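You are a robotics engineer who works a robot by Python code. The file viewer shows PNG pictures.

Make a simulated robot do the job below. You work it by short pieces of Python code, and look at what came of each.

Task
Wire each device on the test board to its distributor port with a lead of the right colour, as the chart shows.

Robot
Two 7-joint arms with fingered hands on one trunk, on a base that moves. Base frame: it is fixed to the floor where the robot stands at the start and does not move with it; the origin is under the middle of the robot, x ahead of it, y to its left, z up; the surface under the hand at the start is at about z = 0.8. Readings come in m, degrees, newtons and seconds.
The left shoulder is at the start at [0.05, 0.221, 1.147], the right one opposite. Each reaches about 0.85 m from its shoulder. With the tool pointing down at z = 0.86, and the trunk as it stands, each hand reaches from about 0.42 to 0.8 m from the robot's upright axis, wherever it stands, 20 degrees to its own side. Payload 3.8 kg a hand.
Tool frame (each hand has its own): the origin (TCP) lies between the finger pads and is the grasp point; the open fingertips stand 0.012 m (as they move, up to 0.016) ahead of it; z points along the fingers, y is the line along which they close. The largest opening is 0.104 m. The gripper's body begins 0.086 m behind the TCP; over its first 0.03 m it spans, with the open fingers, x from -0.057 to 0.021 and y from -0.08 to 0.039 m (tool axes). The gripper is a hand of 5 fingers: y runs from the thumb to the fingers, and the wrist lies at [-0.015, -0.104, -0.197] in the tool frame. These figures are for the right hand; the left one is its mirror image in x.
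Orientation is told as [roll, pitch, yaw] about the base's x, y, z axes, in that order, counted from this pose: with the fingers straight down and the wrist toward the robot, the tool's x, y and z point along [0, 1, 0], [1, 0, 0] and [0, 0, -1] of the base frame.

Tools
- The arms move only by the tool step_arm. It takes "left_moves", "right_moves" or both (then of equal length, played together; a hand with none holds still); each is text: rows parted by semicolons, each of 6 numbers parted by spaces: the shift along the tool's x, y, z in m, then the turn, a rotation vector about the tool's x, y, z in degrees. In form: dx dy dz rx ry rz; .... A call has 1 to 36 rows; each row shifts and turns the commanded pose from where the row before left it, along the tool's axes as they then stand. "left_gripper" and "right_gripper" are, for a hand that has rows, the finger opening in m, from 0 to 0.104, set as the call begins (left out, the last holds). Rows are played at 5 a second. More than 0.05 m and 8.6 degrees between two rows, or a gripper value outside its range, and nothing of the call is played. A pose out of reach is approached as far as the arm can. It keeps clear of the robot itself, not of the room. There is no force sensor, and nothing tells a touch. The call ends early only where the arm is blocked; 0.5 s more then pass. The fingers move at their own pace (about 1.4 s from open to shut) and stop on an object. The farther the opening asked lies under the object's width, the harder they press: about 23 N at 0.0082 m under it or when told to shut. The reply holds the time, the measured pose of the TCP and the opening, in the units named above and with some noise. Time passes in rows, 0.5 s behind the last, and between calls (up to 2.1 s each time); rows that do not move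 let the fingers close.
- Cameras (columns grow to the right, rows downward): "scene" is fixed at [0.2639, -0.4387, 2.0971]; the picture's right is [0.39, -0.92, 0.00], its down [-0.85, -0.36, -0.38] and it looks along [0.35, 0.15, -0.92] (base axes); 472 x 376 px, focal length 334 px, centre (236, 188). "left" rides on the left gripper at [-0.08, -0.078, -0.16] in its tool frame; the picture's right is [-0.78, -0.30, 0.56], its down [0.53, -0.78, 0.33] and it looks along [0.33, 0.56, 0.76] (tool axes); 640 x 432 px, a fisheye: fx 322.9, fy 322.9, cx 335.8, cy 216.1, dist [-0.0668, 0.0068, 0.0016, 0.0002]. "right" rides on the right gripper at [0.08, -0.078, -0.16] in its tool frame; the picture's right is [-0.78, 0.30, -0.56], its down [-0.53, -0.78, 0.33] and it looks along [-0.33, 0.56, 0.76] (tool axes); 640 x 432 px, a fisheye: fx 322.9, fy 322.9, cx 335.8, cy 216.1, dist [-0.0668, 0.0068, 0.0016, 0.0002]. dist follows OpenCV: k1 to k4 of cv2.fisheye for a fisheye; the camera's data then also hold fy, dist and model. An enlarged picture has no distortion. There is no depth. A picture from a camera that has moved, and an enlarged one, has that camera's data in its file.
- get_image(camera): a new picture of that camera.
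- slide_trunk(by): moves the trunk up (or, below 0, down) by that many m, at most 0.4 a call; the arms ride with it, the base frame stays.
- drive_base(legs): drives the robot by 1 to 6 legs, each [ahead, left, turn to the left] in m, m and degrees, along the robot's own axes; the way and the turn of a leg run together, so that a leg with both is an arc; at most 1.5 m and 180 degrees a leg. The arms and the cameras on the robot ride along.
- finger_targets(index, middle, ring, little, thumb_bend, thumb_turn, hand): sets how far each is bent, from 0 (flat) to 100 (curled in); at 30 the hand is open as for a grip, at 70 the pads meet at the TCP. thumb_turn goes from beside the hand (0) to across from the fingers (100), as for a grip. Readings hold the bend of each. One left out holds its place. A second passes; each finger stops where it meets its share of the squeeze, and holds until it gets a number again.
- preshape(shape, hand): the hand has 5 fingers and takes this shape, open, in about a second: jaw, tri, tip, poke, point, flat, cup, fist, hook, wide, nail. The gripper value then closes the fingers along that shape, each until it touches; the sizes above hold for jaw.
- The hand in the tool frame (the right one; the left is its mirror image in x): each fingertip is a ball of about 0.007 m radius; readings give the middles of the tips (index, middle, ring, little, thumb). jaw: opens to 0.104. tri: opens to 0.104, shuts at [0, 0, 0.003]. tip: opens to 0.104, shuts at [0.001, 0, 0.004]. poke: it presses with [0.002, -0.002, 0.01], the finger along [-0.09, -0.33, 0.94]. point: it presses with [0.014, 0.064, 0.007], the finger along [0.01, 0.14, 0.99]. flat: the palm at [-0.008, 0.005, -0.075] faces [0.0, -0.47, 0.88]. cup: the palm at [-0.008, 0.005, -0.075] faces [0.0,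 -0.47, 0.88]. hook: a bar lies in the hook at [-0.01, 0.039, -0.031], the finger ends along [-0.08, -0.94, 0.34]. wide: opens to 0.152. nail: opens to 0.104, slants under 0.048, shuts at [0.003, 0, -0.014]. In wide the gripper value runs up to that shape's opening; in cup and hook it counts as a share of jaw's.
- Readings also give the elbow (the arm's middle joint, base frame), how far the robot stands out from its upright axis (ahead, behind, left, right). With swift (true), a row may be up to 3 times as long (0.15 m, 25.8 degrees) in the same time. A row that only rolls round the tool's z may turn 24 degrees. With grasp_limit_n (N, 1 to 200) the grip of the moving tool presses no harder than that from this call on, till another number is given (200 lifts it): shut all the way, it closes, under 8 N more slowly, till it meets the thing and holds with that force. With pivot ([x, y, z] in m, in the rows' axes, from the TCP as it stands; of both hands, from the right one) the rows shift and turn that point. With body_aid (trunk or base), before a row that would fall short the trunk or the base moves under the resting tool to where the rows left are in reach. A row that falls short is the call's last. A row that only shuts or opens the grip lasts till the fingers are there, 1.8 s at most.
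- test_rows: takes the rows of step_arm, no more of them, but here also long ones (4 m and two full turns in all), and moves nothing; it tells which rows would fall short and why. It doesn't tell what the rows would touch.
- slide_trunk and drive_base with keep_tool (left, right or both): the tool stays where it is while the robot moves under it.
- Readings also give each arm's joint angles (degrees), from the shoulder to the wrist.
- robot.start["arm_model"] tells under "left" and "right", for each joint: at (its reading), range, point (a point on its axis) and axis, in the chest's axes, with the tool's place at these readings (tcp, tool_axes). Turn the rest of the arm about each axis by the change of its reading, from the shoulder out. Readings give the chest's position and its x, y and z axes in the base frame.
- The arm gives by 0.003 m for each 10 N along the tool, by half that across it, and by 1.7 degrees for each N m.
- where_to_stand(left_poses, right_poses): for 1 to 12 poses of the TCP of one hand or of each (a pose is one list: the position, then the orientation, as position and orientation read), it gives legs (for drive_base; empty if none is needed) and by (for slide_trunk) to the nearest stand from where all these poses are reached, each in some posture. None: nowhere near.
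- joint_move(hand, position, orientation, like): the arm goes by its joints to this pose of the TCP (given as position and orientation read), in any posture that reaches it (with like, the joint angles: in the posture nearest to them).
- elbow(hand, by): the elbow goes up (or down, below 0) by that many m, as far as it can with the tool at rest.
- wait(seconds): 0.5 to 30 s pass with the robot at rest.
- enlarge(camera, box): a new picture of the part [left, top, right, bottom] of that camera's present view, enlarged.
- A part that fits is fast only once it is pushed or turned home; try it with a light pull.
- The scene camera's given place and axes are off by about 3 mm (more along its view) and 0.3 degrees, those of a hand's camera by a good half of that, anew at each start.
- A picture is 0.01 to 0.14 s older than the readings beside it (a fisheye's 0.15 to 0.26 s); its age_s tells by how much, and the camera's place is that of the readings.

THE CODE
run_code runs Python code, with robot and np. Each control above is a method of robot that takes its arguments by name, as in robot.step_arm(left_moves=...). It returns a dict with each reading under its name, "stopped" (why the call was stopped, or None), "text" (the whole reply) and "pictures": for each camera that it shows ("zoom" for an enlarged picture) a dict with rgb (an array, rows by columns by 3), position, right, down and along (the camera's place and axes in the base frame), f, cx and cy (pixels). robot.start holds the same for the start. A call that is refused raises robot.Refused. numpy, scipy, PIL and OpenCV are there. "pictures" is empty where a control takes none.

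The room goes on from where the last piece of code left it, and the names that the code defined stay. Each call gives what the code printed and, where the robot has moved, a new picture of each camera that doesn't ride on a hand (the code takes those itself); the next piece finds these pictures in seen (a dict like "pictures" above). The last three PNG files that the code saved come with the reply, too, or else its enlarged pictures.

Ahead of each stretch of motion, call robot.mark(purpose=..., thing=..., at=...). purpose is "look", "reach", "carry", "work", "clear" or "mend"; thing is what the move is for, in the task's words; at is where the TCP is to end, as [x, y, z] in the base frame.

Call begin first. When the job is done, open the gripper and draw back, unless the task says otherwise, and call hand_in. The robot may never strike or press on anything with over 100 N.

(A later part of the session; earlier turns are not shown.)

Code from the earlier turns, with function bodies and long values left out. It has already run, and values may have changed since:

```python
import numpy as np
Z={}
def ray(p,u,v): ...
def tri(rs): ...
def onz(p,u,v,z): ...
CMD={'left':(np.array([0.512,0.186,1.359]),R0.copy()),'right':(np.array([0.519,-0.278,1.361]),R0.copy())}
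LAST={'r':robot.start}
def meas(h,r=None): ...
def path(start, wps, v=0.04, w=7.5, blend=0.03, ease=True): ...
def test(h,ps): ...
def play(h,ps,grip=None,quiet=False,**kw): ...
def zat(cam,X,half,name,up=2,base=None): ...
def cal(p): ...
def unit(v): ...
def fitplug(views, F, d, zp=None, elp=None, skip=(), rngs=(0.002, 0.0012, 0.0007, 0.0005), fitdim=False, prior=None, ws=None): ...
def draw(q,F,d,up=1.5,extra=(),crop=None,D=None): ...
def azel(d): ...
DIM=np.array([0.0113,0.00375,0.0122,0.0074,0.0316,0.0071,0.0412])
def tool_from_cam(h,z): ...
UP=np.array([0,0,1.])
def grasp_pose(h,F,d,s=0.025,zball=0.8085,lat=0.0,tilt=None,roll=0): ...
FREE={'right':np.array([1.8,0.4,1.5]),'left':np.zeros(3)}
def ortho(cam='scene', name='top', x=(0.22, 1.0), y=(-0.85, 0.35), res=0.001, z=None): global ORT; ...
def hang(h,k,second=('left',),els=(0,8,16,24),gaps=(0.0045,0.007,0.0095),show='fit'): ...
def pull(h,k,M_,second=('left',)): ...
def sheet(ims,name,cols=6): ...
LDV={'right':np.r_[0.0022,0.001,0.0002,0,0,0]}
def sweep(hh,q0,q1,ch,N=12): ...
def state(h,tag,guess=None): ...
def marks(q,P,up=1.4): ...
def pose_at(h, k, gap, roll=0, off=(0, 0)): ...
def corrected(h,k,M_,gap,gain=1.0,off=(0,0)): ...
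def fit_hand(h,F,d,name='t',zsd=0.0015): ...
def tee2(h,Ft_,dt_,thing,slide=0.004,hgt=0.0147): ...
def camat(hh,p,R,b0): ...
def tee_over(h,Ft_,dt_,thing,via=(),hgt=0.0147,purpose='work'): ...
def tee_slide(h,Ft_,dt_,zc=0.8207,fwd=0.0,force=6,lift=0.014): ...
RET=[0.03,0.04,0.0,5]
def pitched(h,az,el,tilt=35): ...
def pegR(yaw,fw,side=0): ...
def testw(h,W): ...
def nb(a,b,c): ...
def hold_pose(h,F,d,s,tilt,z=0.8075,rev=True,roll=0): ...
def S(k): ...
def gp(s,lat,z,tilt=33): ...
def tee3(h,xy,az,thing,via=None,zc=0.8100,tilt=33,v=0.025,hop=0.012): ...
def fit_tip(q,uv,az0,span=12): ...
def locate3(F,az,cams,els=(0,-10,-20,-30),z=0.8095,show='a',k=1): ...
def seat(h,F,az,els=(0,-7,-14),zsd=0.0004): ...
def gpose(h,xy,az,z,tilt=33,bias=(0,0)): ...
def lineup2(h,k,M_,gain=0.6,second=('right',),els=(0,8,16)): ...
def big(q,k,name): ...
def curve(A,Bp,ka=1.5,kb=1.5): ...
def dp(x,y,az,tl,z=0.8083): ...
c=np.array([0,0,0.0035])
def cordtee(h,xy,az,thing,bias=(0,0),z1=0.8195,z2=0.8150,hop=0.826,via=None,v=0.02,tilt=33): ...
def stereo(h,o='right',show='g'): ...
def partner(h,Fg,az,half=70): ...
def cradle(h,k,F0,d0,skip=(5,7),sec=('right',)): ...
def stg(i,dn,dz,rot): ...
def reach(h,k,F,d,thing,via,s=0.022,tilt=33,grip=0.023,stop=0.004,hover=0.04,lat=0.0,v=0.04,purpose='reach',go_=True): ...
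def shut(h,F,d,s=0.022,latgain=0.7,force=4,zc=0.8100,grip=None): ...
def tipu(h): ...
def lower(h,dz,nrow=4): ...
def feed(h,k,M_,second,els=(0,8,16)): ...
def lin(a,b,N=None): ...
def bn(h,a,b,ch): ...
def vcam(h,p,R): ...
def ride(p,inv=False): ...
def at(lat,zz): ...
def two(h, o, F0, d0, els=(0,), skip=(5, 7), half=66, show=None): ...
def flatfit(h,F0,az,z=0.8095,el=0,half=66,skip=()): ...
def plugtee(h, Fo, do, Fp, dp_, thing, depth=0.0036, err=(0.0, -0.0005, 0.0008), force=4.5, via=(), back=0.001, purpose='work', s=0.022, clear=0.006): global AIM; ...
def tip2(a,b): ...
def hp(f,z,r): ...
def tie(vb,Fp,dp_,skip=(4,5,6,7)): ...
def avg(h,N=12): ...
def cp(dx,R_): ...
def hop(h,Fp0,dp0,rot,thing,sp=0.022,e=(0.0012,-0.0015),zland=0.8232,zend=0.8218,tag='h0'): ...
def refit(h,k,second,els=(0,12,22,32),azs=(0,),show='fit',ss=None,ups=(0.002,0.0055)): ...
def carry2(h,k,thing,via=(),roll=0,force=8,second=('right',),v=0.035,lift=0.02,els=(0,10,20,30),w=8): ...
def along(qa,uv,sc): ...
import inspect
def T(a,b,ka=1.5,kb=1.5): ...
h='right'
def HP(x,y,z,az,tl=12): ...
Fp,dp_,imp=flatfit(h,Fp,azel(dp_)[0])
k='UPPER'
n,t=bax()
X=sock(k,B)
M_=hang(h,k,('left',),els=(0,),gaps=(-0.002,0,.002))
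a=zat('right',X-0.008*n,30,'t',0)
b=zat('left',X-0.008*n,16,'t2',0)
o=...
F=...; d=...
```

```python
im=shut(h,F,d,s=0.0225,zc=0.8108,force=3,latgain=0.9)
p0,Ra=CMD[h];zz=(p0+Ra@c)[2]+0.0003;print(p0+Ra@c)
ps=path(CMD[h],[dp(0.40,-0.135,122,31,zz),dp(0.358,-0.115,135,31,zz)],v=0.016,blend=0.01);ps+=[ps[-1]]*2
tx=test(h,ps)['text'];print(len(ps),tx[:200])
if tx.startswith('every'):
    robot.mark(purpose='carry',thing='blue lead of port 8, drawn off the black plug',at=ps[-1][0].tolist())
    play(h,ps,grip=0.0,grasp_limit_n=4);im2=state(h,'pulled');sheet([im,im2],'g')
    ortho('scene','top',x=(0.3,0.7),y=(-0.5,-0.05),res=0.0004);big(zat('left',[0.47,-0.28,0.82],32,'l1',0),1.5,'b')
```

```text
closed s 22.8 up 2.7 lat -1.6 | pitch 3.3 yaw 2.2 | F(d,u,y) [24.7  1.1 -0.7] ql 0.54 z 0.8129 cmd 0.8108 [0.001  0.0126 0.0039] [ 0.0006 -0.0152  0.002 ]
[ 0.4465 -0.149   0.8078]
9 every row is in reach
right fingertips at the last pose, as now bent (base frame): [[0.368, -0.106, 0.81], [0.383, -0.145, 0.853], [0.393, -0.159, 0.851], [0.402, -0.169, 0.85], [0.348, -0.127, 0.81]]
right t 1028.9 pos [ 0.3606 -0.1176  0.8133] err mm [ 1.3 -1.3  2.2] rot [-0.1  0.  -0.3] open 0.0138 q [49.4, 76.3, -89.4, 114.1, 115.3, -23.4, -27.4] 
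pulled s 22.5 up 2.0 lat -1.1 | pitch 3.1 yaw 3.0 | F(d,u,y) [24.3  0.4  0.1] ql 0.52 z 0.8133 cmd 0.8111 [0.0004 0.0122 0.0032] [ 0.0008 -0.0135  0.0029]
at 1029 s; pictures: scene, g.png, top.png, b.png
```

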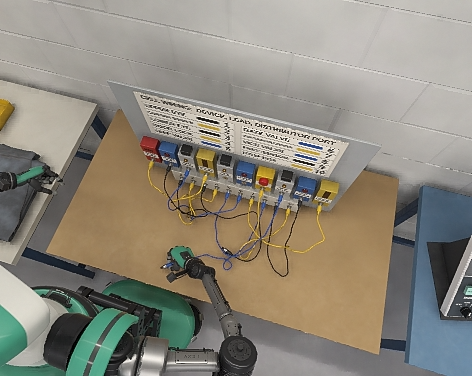

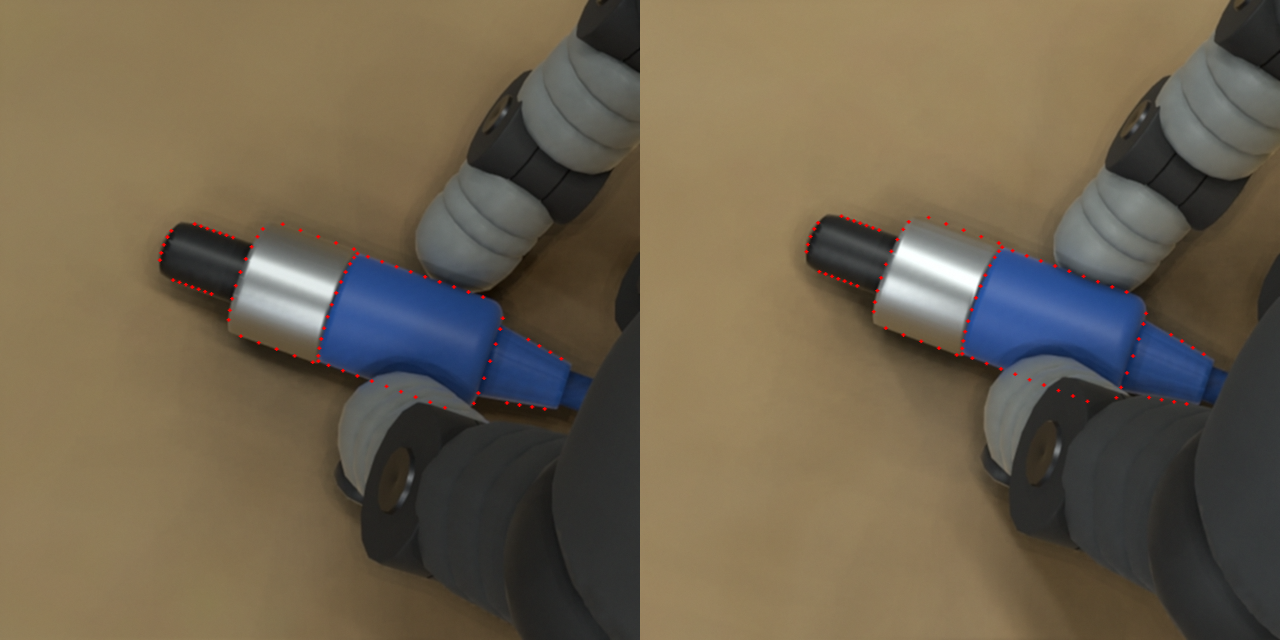

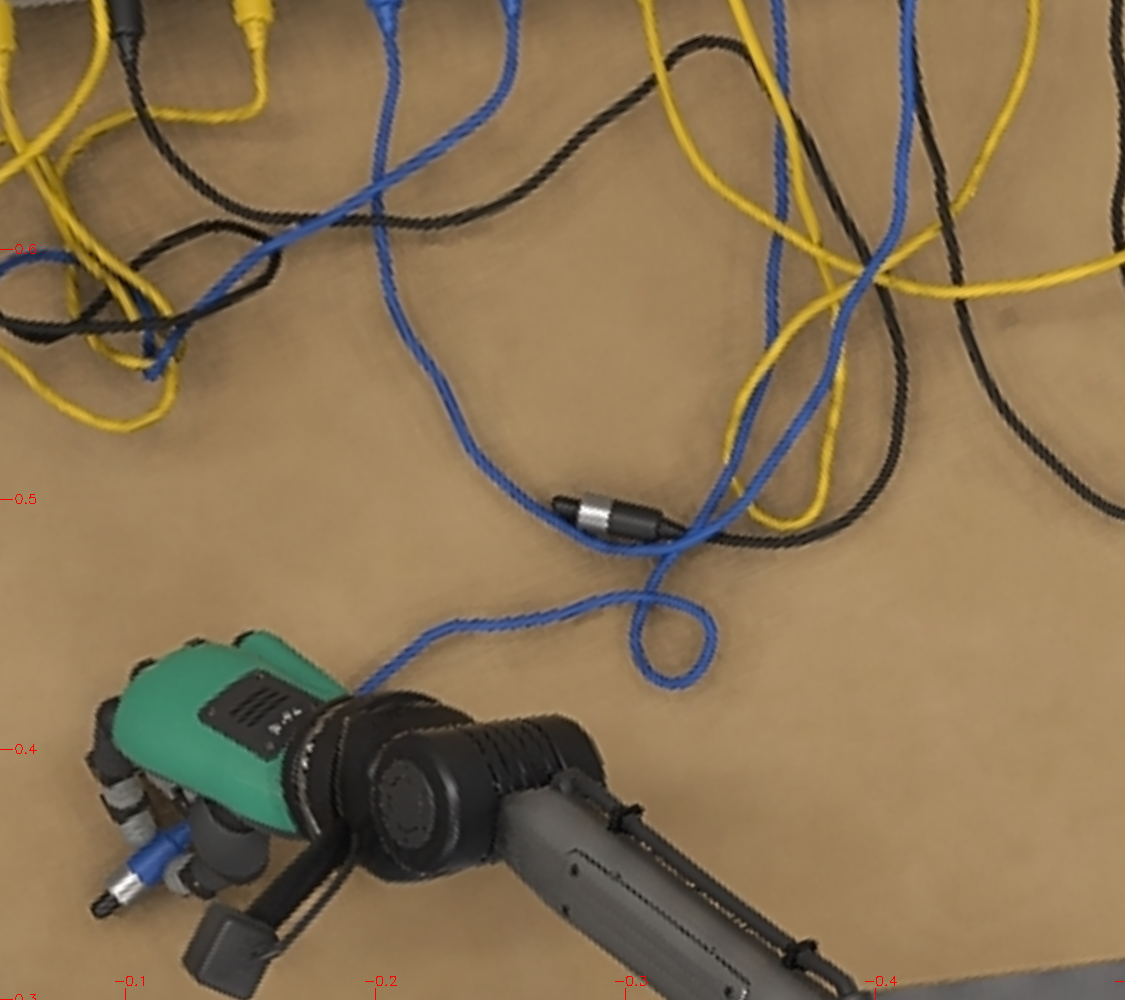

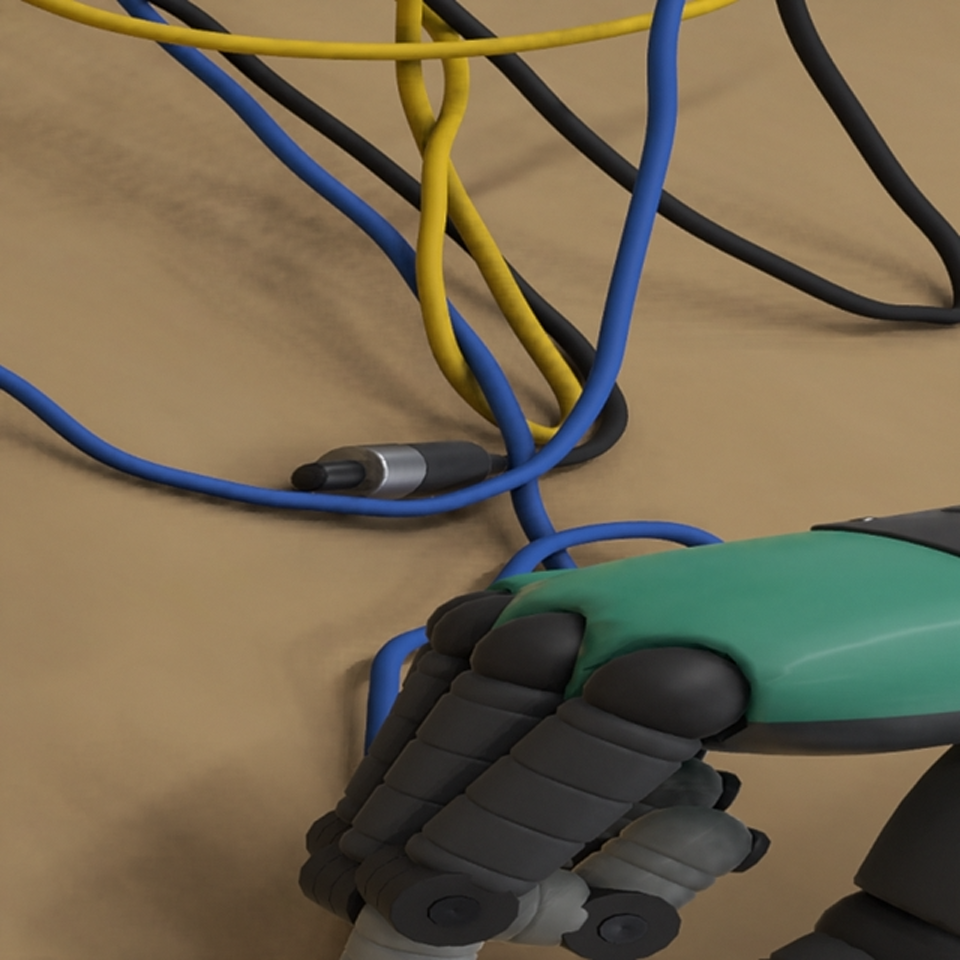

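```python
S1=zat('scene',[0.53,-0.33,0.84],26,'s1',0);big(S1,1.5,'a');L1=zat('left',[0.52,-0.33,0.85],34,'l1',0);big(L1,1.5,'b');print(S1['rgb'].shape,L1['rgb'].shape)
Fk,dk=locate3(np.array([0.496,-0.281]),81,('scene',),els=(0,),show='g')
```

```text
(376, 472, 3) (640, 640, 3)
F [ 0.4957 -0.2825  0.8082] [77.1  0.6] ql 0.79 z at s22 0.8080
at 1029 s; pictures: a.png, b.png, g.png
```

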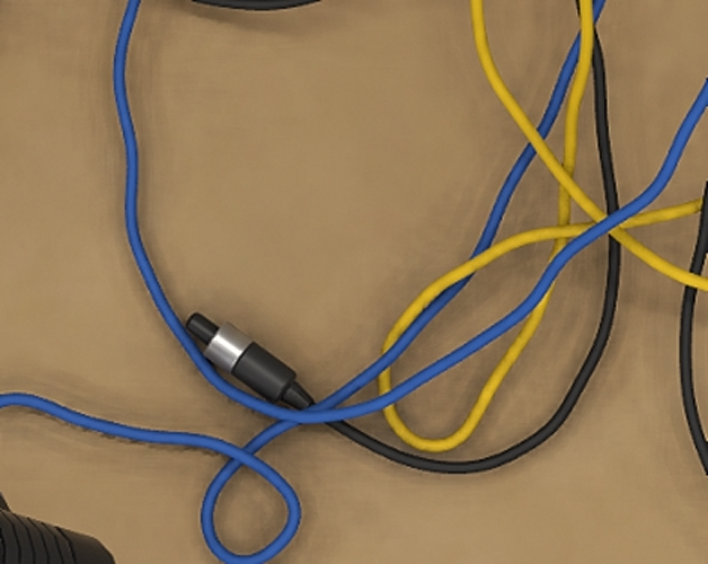

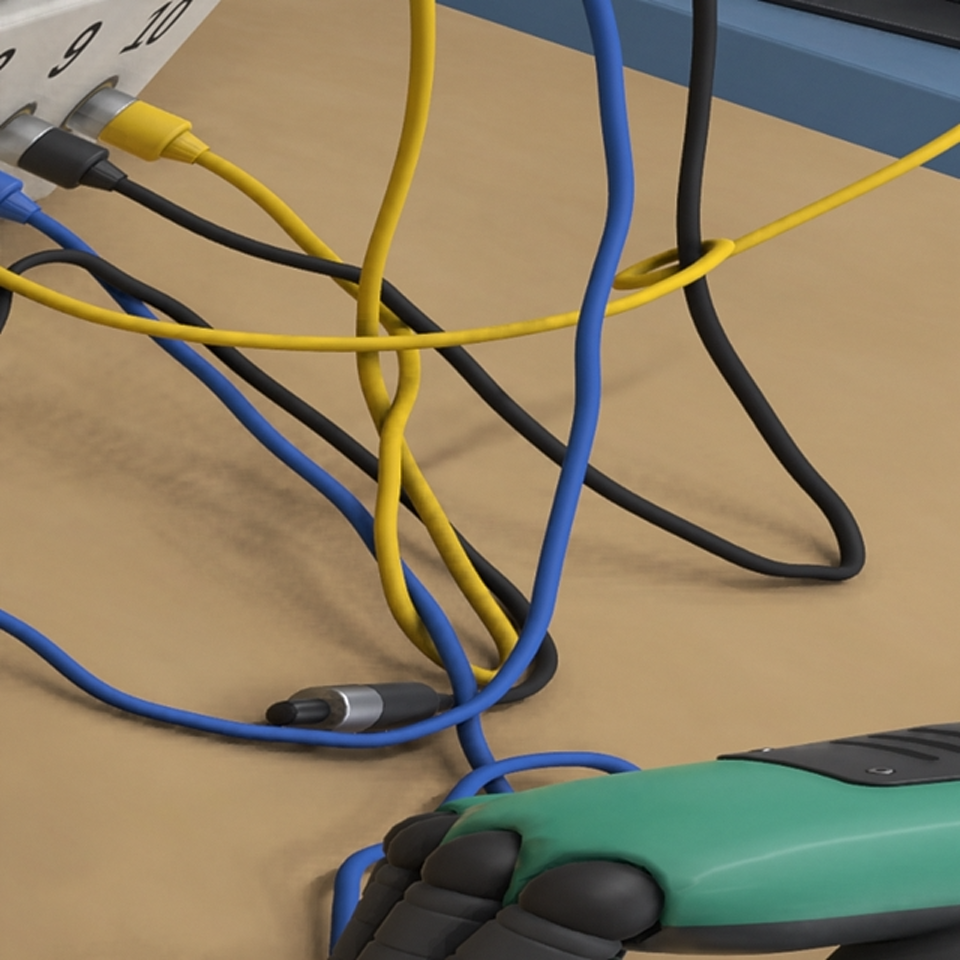

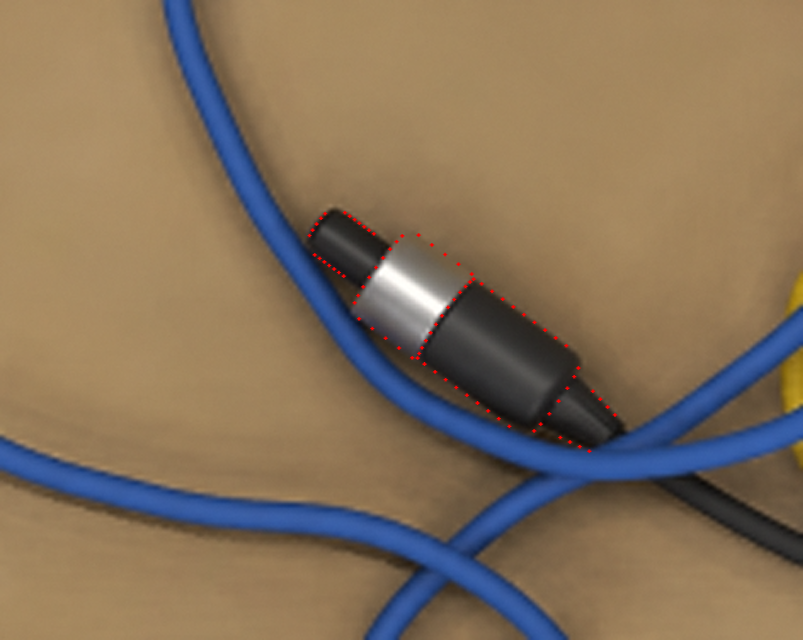

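```python
qa,qb=cal(L1),cal(S1)
def T(a,b,ka=1.5,kb=1.5): return tri([ray(qa,a[0]/ka,a[1]/ka),ray(qb,b[0]/kb,b[1]/kb)])
C1=curve([(130,703),(230,729),(300,738),(350,741),(400,736),(440,724),(470,709),(510,672),(540,625),(555,550),(575,470),(587,380),(597,290),(618,210),(612,90)],[(120,80),(131,150),(131,220),(145,275),(175,325),(205,368),(230,392),(270,410),(310,418),(360,410),(400,393),(450,360),(520,313),(560,262),(610,225),(655,190),(685,130),(708,85)])
print(Fk,dk)
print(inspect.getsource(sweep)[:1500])
```

```text
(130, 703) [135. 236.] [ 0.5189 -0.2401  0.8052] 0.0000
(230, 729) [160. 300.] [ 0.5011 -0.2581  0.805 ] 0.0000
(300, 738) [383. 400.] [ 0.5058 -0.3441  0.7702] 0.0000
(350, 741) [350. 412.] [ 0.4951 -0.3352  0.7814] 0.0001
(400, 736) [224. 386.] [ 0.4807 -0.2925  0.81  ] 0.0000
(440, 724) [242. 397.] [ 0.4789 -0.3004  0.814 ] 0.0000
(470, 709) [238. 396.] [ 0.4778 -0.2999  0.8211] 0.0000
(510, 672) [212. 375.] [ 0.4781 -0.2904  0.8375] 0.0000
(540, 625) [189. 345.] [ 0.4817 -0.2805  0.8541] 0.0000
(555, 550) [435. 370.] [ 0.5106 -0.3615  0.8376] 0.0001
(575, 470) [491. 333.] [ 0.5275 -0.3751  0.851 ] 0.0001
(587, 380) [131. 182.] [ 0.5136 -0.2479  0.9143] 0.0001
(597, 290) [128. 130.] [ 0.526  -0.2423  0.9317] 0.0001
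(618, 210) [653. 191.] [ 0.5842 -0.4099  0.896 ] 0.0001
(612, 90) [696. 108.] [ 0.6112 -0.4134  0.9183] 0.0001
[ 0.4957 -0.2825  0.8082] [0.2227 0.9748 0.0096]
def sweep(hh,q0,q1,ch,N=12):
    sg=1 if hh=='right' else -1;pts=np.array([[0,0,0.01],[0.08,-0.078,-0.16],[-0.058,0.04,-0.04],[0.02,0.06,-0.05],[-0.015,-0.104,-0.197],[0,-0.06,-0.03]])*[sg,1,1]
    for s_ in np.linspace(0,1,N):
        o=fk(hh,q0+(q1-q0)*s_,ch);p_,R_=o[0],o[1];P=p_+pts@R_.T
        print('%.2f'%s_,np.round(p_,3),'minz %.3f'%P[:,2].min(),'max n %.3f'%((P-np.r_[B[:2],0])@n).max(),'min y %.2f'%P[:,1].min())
at 1029 s; pictures: none, as the robot has not moved
```

```python
p0,Ra=CMD[h]
robot.mark(purpose='clear',thing='blue lead of port 8',at=(p0+0.02*UP).tolist())
play(h,[(p0,Ra),(p0+0.004*UP,Ra)],grip=0.025,quiet=True)
F,d=Fk.copy(),dk.copy();F[2]=0.8095
o=reach(h,None,F,d,'black lead of port 3',[(p0+0.04*UP,Ra),HP(0.44,-0.21,0.875,100,22)],s=0.006,tilt=15,grip=0.025,stop=0.016,hover=0.035)
if o:F,d=o
big(zat('left',[0.49,-0.29,0.82],25,'l1',0),1.5,'b')
```

```text
13 every row is in reach
right t 1033.6 pos [ 0.495  -0.2909  0.8274] err mm [ 0.9 -1.6 -0.5] rot [ 0.4 -0.1  0.3] open 0.023 q [52.4, 86.2, -87.3, 113.9, 25.0, -28.8, 91.8] 
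open: s 3.8 up -13.8 lat -0.4 | pitch 21.8 yaw -0.2 | F(d,u,y) [ 11.1 -15.3  -0.4] ql 0.68 [ 0.4964 -0.284   0.8088] [77.5  2.8] tcp [ 0.4956 -0.2894  0.8269]
at 1034 s; pictures: scene, g.png, b.png
```

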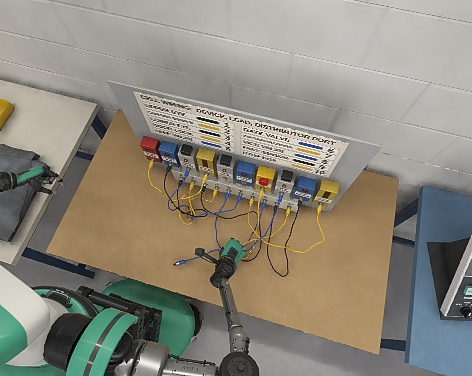

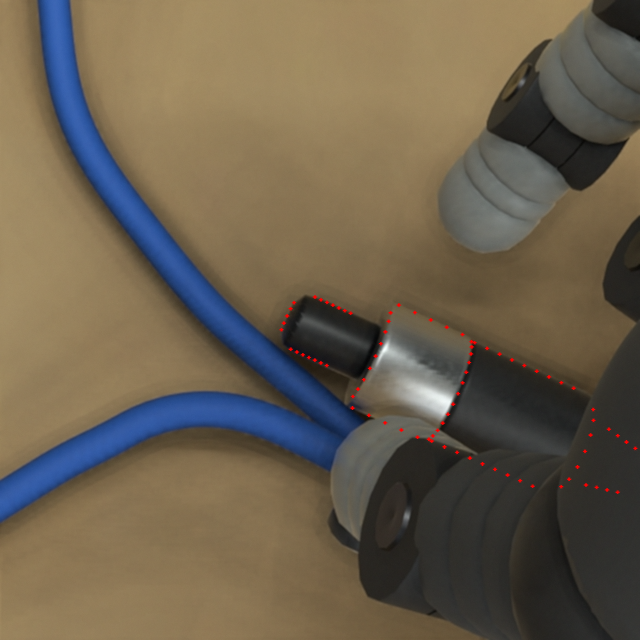

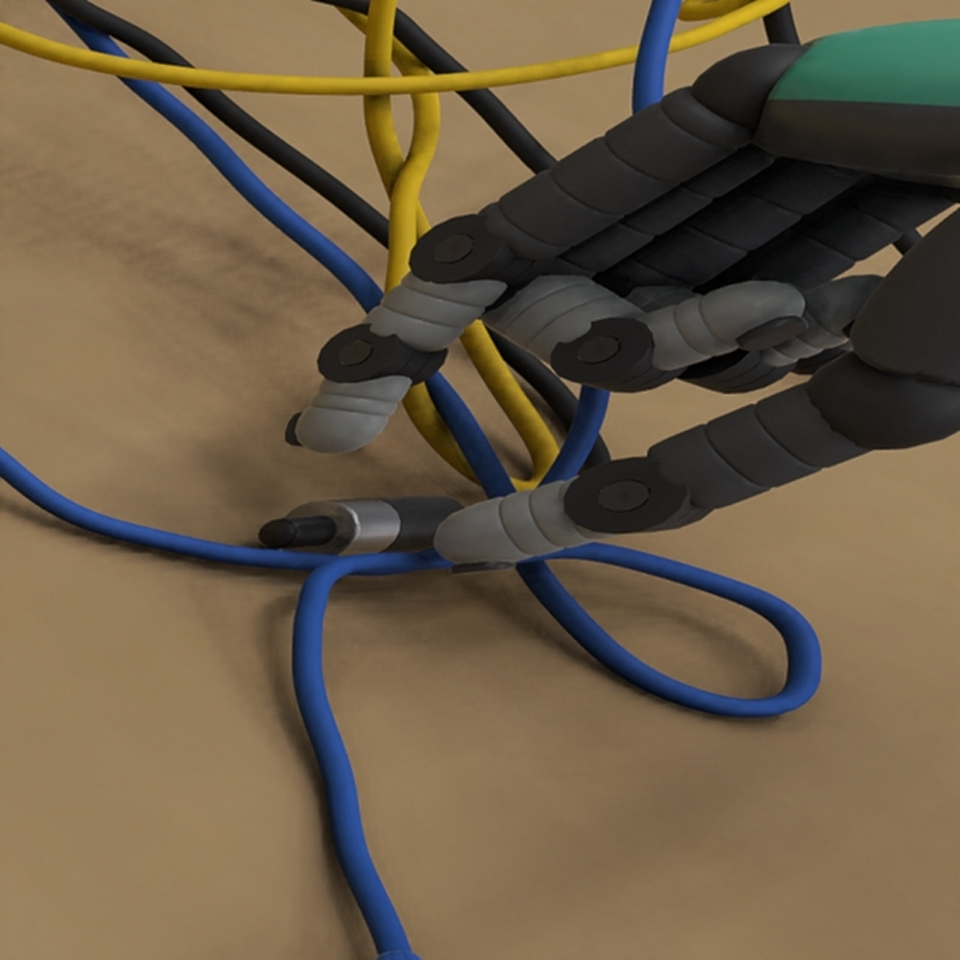

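```python
im=shut(h,F,d,s=0.0065,zc=0.8180,force=2,latgain=0.9,grip=0.017)
sheet([im],'g');big(zat('left',[0.49,-0.29,0.82],20,'l1',0),1.5,'b')
```

```text
closed s 6.2 up -4.4 lat -2.1 | pitch 18.9 yaw -2.5 | F(d,u,y) [ 9.2 -5.2 -2.4] ql 0.32 z 0.8176 cmd 0.8180 [0.0007 0.0113 0.0051] [ 0.0001 -0.0108  0.0039]
at 1036 s; pictures: scene, g.png, b.png
```

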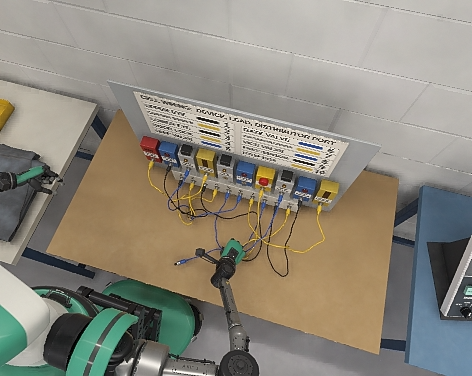

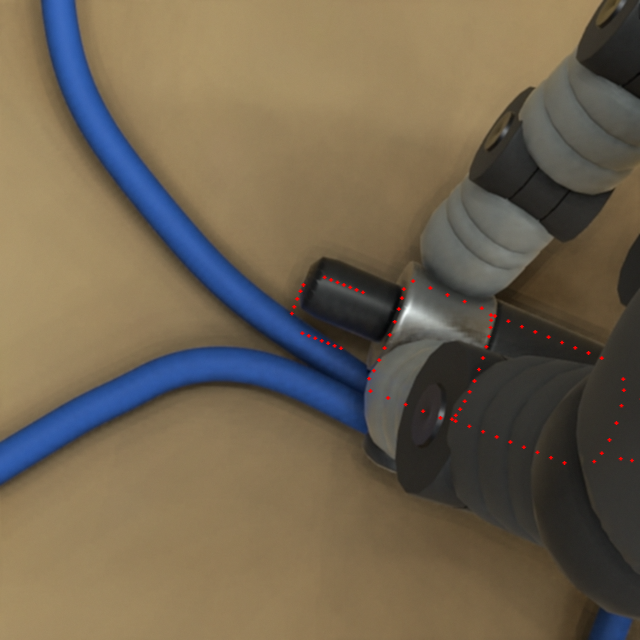

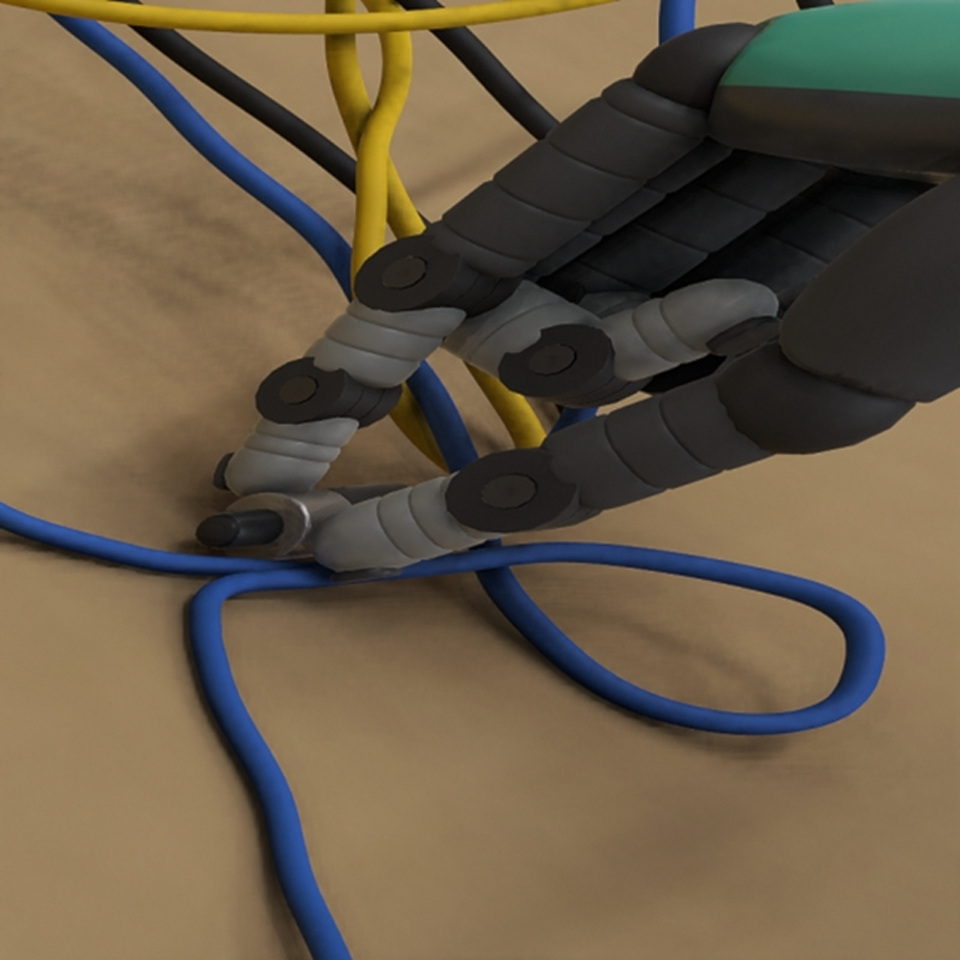

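```python
p0,Ra=CMD[h];g0=p0+Ra@c;zz=g0[2]+0.0006;print(g0)
ps=path(CMD[h],[dp(0.512,-0.290,70,15,zz),dp(0.533,-0.283,60,15,zz)],v=0.009,w=4,blend=0.005);ps+=[ps[-1]]*2
tx=test(h,ps)['text'];print(len(ps),tx[:30])
if tx.startswith('every'):
    robot.mark(purpose='carry',thing='black lead of port 3, slid off the blue cords',at=ps[-1][0].tolist())
    play(h,ps,grip=0.0,grasp_limit_n=2)
    big(zat('right',[0.52,-0.28,0.81],110,'t',0),1.5,'a');big(zat('left',[0.51,-0.28,0.82],24,'l1',0),1.5,'b')
```

```text
[ 0.4945 -0.2904  0.8146]
8 every row is in reach
right fi
right t 1037.6 pos [ 0.5333 -0.2843  0.821 ] err mm [ 0.8 -0.5  2.4] rot [ 0.2 -0.3 -0.3] open 0.0009 q [58.0, 76.8, -90.3, 110.4, 21.4, -46.3, 109.1]
at 1038 s; pictures: scene, a.png, b.png
```

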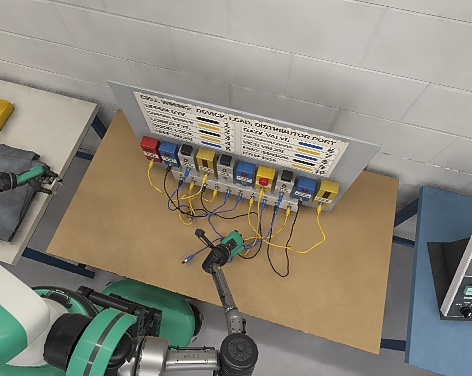

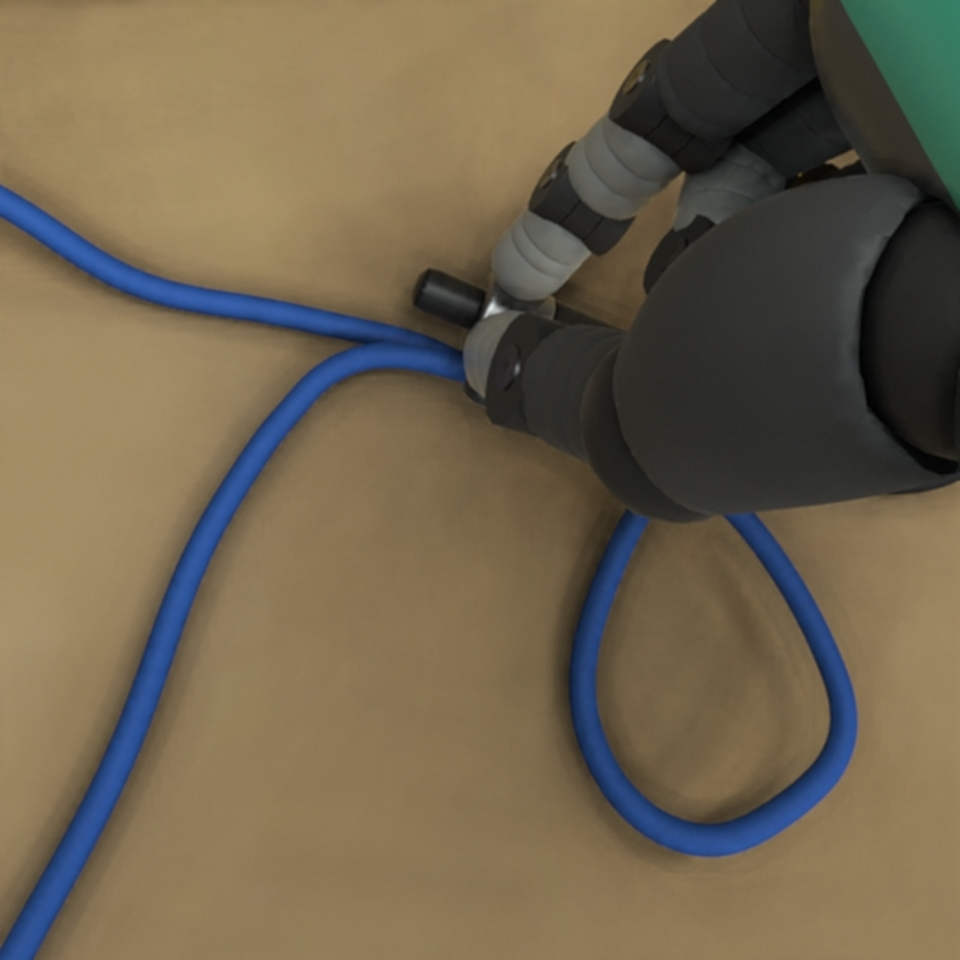

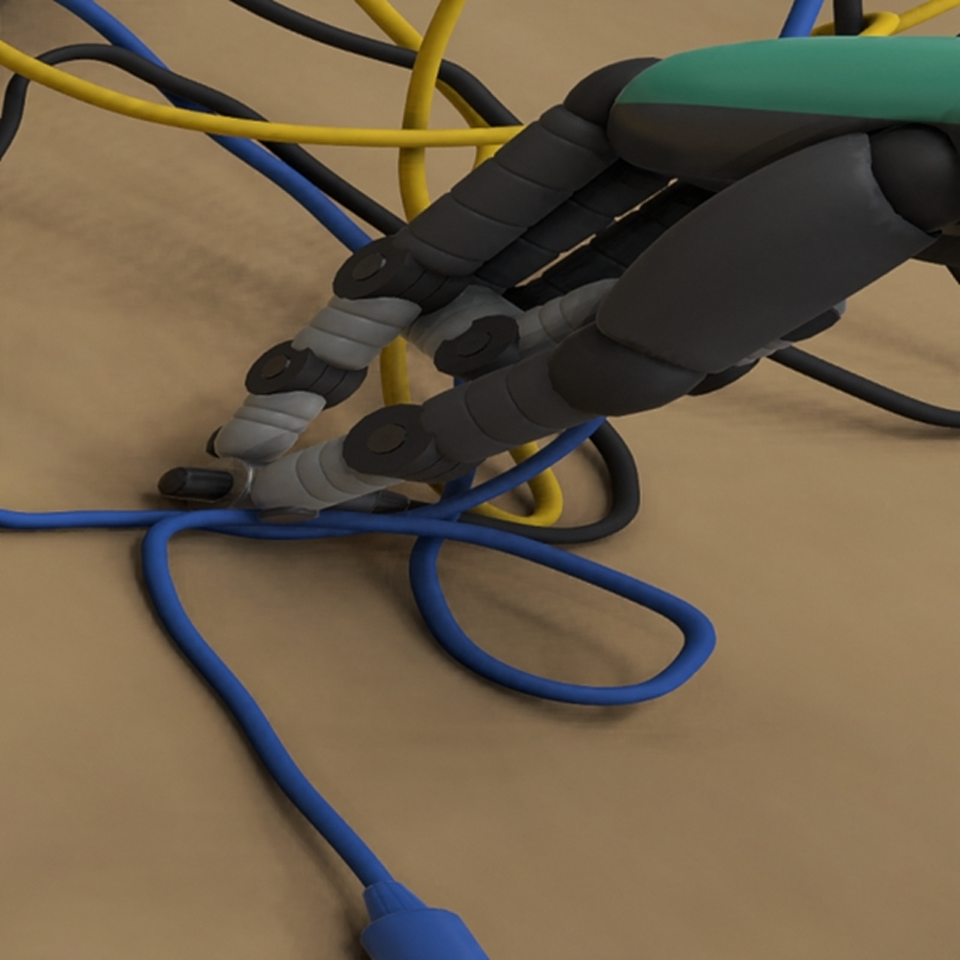

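```python
p0,Ra=CMD[h];p1=p0-0.0015*UP
robot.mark(purpose='mend',thing='blue cords wiped away from the black plug',at=p1.tolist())
play(h,[(p1,Ra)]*4,grip=0.08)
big(zat('right',[0.52,-0.28,0.81],130,'t',0),1.5,'a');big(zat('left',[0.51,-0.28,0.82],28,'l1',0),1.5,'b')
```

```text
right t 1038.9 pos [ 0.5332 -0.2855  0.8174] err mm [ 0.7 -1.7  0.3] rot [ 0.2 -0.2 -0.2] open 0.0801 q [57.7, 76.6, -90.4, 110.0, 21.1, -46.1, 109.3]
at 1039 s; pictures: scene, a.png, b.png
```

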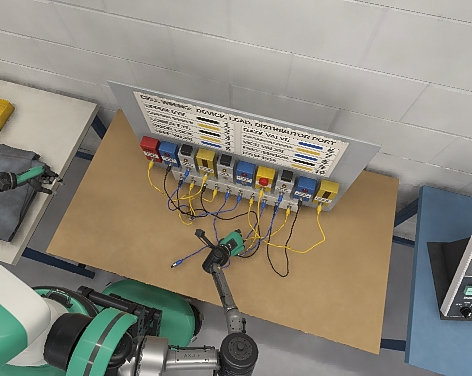

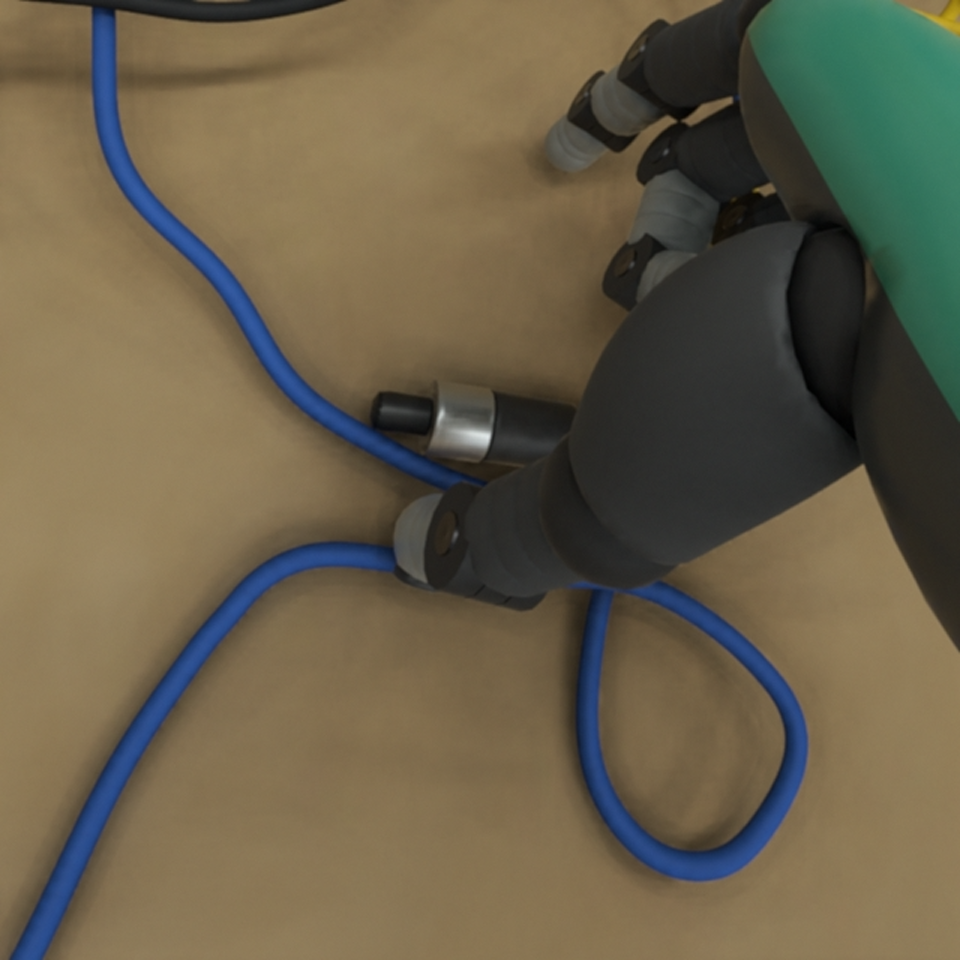

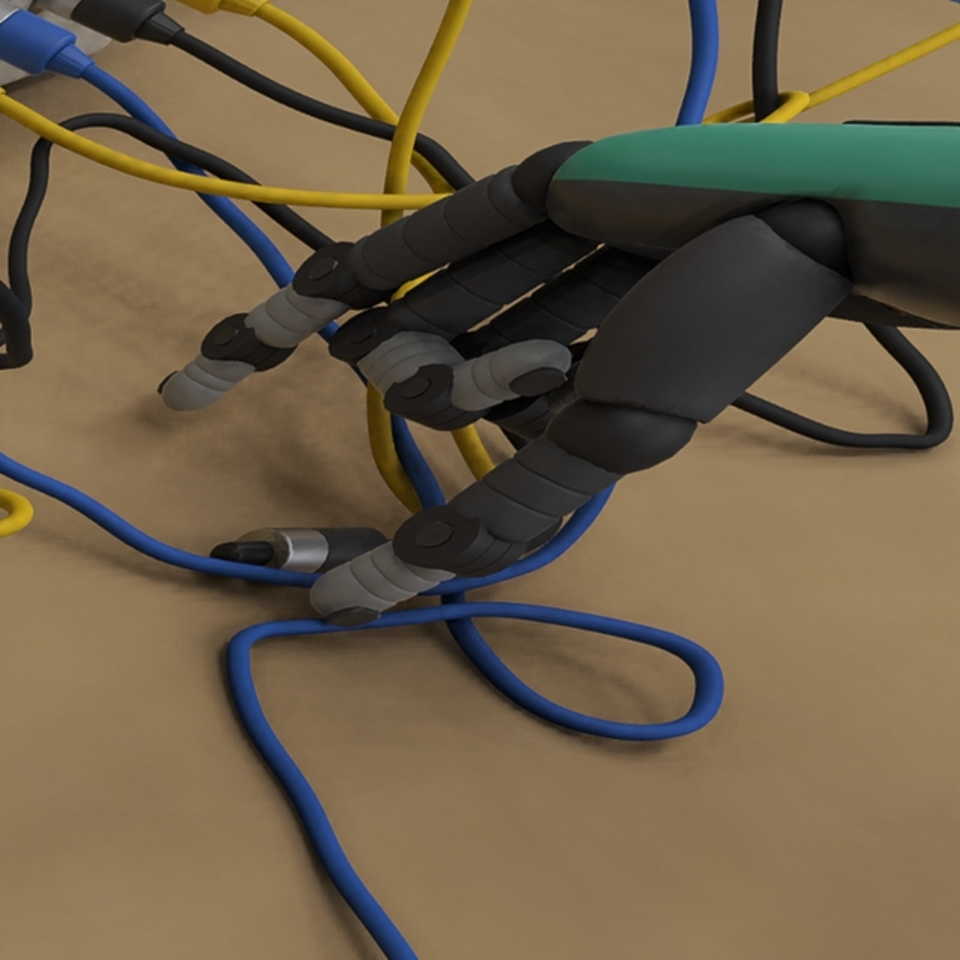

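```python
R1=zat('right',[0.52,-0.28,0.81],130,'t',0);qr=cal(R1)
P=lambda u,v,z=0.8043:onz(qr,u/1.5,v/1.5,z)
Fk0=P(432,415,0.8095);Bk=P(560,430,0.8095);print(Fk0,azel(unit(Fk0-Bk)))
Fk,dk,im=flatfit(h,Fk0,azel(unit(Fk0-Bk))[0],skip=(5,6,7));sheet([im],'g')
b1=np.array([P(*x) for x in [(103,60),(115,160),(150,210),(210,265),(250,330),(300,395),(360,437),(420,465),(480,487)]]);print(b1)
lft=np.array([-dk[1],dk[0],0]);print(np.round(np.c_[(b1-Fk)@dk,(b1-Fk)@lft]*1e3,1))
b3=np.array([P(*x) for x in [(40,930),(150,710),(240,600),(300,557),(390,556),(640,588)]]);print(b3,np.round(np.c_[(b3-Fk)@dk,(b3-Fk)@lft]*1e3,1))
pc,Rc=tool_from_cam(h,Z['t']);f=np.array(LAST['r']['right_fingertips']);print(f,[pc+Rc@x for x in f[[0,4]]],pc-meas(h)[0])
```

```text
[ 0.5166 -0.2644  0.8095] [75.9  0. ]
fit [ 0.5157 -0.2628  0.8095] [73.7  0.1] ql 0.40
[[ 0.6049 -0.2023  0.8043]
 [ 0.5796 -0.2049  0.8043]
 [ 0.5675 -0.2116  0.8043]
 [ 0.5543 -0.2231  0.8043]
 [ 0.5396 -0.2303  0.8043]
 [ 0.5251 -0.2392  0.8043]
 [ 0.5151 -0.2503  0.8043]
 [ 0.5079 -0.2618  0.8043]
 [ 0.5017 -0.2737  0.8043]]
[[ 83.1 -68.5]
 [ 73.5 -45. ]
 [ 63.7 -35.3]
 [ 49.  -25.9]
 [ 37.9 -13.7]
 [ 25.3  -2.3]
 [ 11.8   4.1]
 [ -1.3   7.8]
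 [-14.4  10.4]]
[[ 0.4512 -0.1955  0.8043]
 [ 0.4761 -0.2108  0.8043]
 [ 0.4899 -0.2258  0.8043]
 [ 0.495  -0.2368  0.8043]
 [ 0.4921 -0.2536  0.8043]
 [ 0.4766 -0.3046  0.8043]] [[ 46.5  80.8]
 [ 38.8  52.6]
 [ 28.2  35.2]
 [ 19.1  27.2]
 [  2.2  25.2]
 [-51.2  25.8]]
[[ 0.      0.0467  0.0039]
 [-0.0092 -0.0044 -0.0466]
 [-0.0244 -0.0073 -0.0561]
 [-0.0366 -0.0086 -0.0623]
 [ 0.0001 -0.0479  0.0027]] [array([ 0.5759, -0.3057,  0.8126]), array([ 0.4938, -0.2586,  0.8135])] [ 0.0017  0.0022 -0.0012]
at 1039 s; pictures: g.png
```

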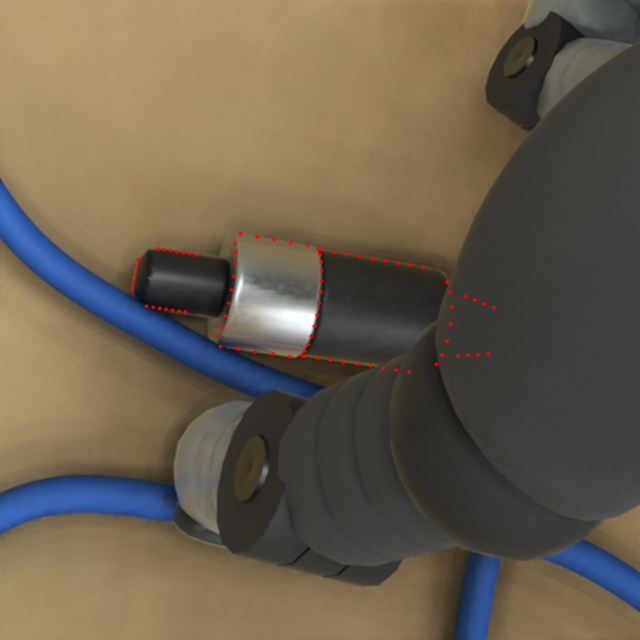

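```python
p0,Ra=CMD[h];F,d=Fk.copy(),dk.copy()
pg,Rg=grasp_pose(h,F,d,s=0.0215,tilt=31);pg=pg-np.array([0.001,0.001,0]);pg[2]=0.8265
ps=path((p0+0.011*UP,Ra),[(pg,Rg)],v=0.012,w=5.5,ease=False);ps+=[ps[-1]]*2
tx=test(h,[(p0+0.011*UP,Ra)]+ps)['text'];print(len(ps),tx[:30])
if tx.startswith('every'):
    robot.mark(purpose='reach',thing='black lead of port 3',at=pg.tolist())
    play(h,[(p0+0.011*UP,Ra)],quiet=True);play(h,ps,grip=0.018)
    F,d=seat(h,F,azel(d)[0],els=(0,));big(zat('left',[0.51,-0.28,0.82],20,'l1',0),1.5,'b')
```

```text
6 every row is in reach
right fi
right t 1041.5 pos [ 0.5078 -0.2862  0.8268] err mm [-0.4 -0.   0.3] rot [ 0.   0.2 -0.3] open 0.0197 q [51.4, 86.2, -89.7, 107.8, 8.9, -12.7, 118.1] 
open: s 20.6 up -13.4 lat -1.1 | pitch 3.2 yaw 3.4 | F(d,u,y) [ 23.4 -15.1   0.1] ql 0.73 [ 0.5156 -0.2641  0.8095] [70.1 -0.7] tcp [ 0.5092 -0.2855  0.8262]
at 1041 s; pictures: scene, g.png, b.png
```

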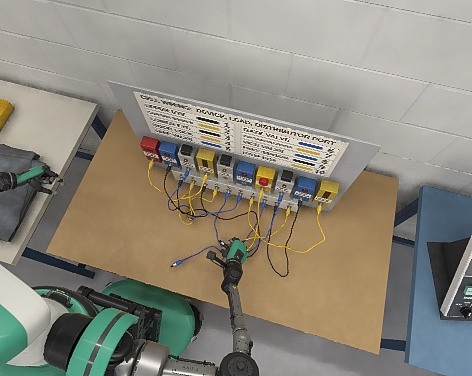

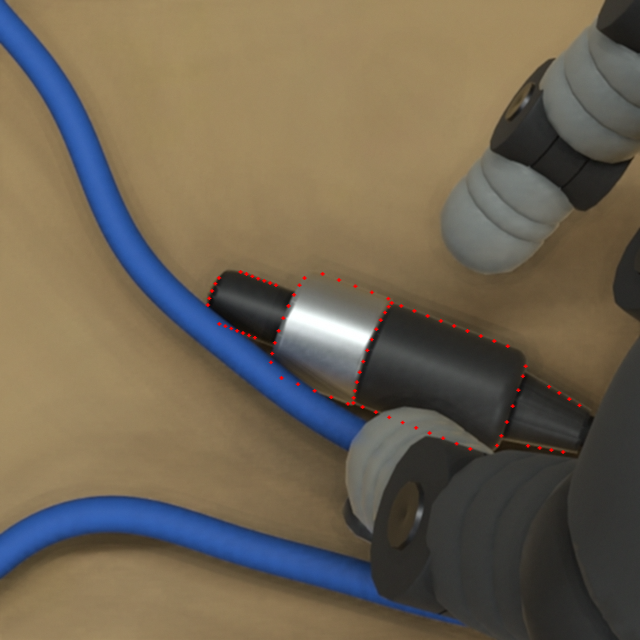

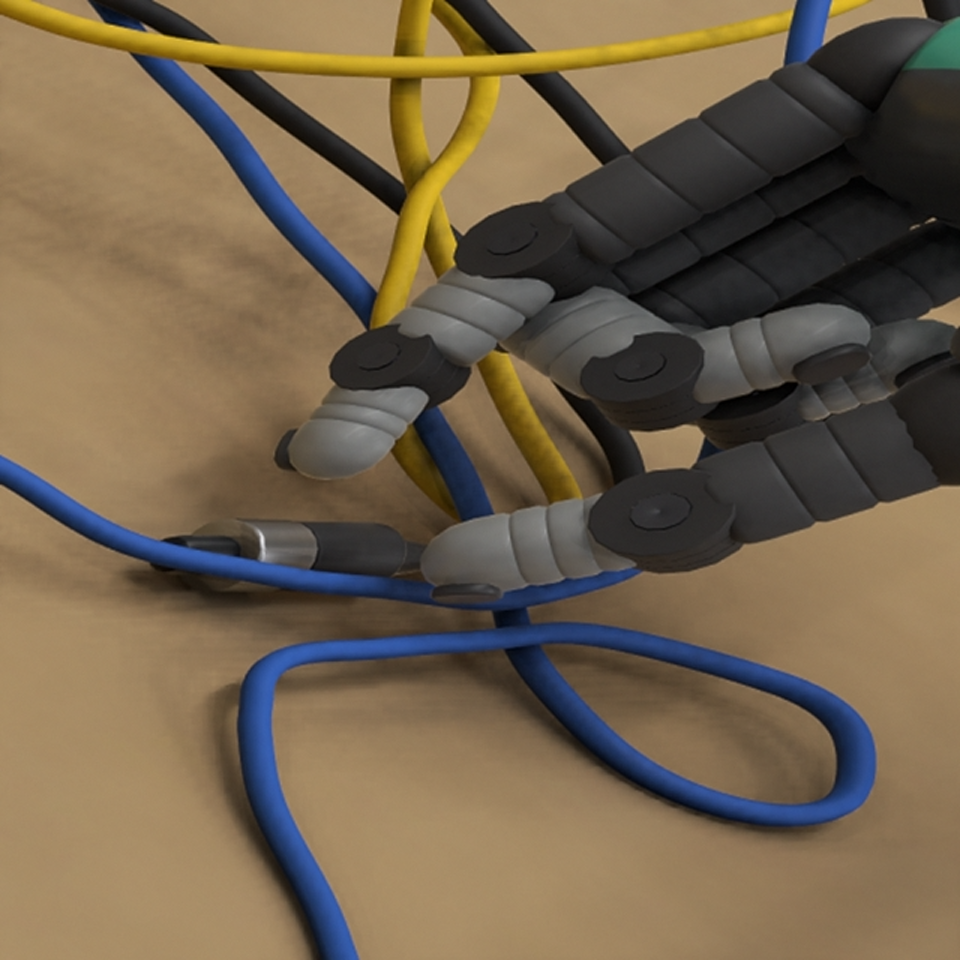

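```python
qa,qb=cal(Z['l1']),cal(Z['g0'])
def T(a,b,ka=1.5,kb=1.0): return tri([ray(qa,a[0]/ka,a[1]/ka),ray(qb,b[0]/kb,b[1]/kb)])
lft=np.array([-d[1],d[0],0])
print('pin tip',T((158,557),(212,298)),F+DIM[0]*d)
# refit plug in both views
F2,d2,ql=fitplug([qb,qa],F,d,rngs=(0.002,0.001,0.0006));print(F2,azel(d2),ql)
sheet([draw(qb,F2,d2,1),draw(qa,F2,d2,1)],'a',2)
Rp=[(0,10),(50,75),(85,140),(105,205),(135,260),(180,303),(240,352),(300,398),(355,432)]
Lp=[(0,468),(70,510),(130,543),(190,562),(260,575),(330,583),(400,590),(480,598),(560,594),(630,578)]
D=np.concatenate([np.linspace(Lp[i],Lp[i+1],25) for i in range(len(Lp)-1)])
for b in Rp:
    c_=[T(a,b) for a in D];i=int(np.argmin([x[1][0] for x in c_]));X=c_[i][0];print(b,np.round(D[i]),X,'%.4f'%c_[i][1][0],np.round([(X-F)@d*1e3,(X-F)@lft*1e3],1))
```

```text
pin tip (array([ 0.521 , -0.2524,  0.8061]), [np.float64(0.0008092931463911068), np.float64(0.0008092931463911611)]) [ 0.5194 -0.2535  0.8094]
[ 0.516  -0.264   0.8085] [70.5  0.4] 0.6309523809523809
(0, 10) [  0. 468.] [ 0.5494 -0.2207  0.8228] 0.0048 [ 52.2 -17.1]
(50, 75) [  0. 468.] [ 0.5479 -0.2272  0.817 ] 0.0004 [ 45.6 -17.9]
(85, 140) [ 44. 494.] [ 0.5398 -0.2331  0.8142] 0.0001 [ 37.4 -12.2]
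(105, 205) [ 95. 524.] [ 0.5302 -0.2372  0.8129] 0.0000 [30.3 -4.6]
(135, 260) [140. 546.] [ 0.5228 -0.2422  0.8115] 0.0000 [23.1  0.7]
(180, 303) [185. 560.] [ 0.5172 -0.2489  0.8105] 0.0000 [14.9  3.7]
(240, 352) [245. 572.] [ 0.5106 -0.2576  0.8103] 0.0000 [4.4 6.9]
(300, 398) [307. 580.] [ 0.5044 -0.2661  0.8108] 0.0000 [-5.7  9.8]
(355, 432) [356. 586.] [ 0.4999 -0.2736  0.8112] 0.0000 [-14.2  11.5]
at 1041 s; pictures: a.png
```

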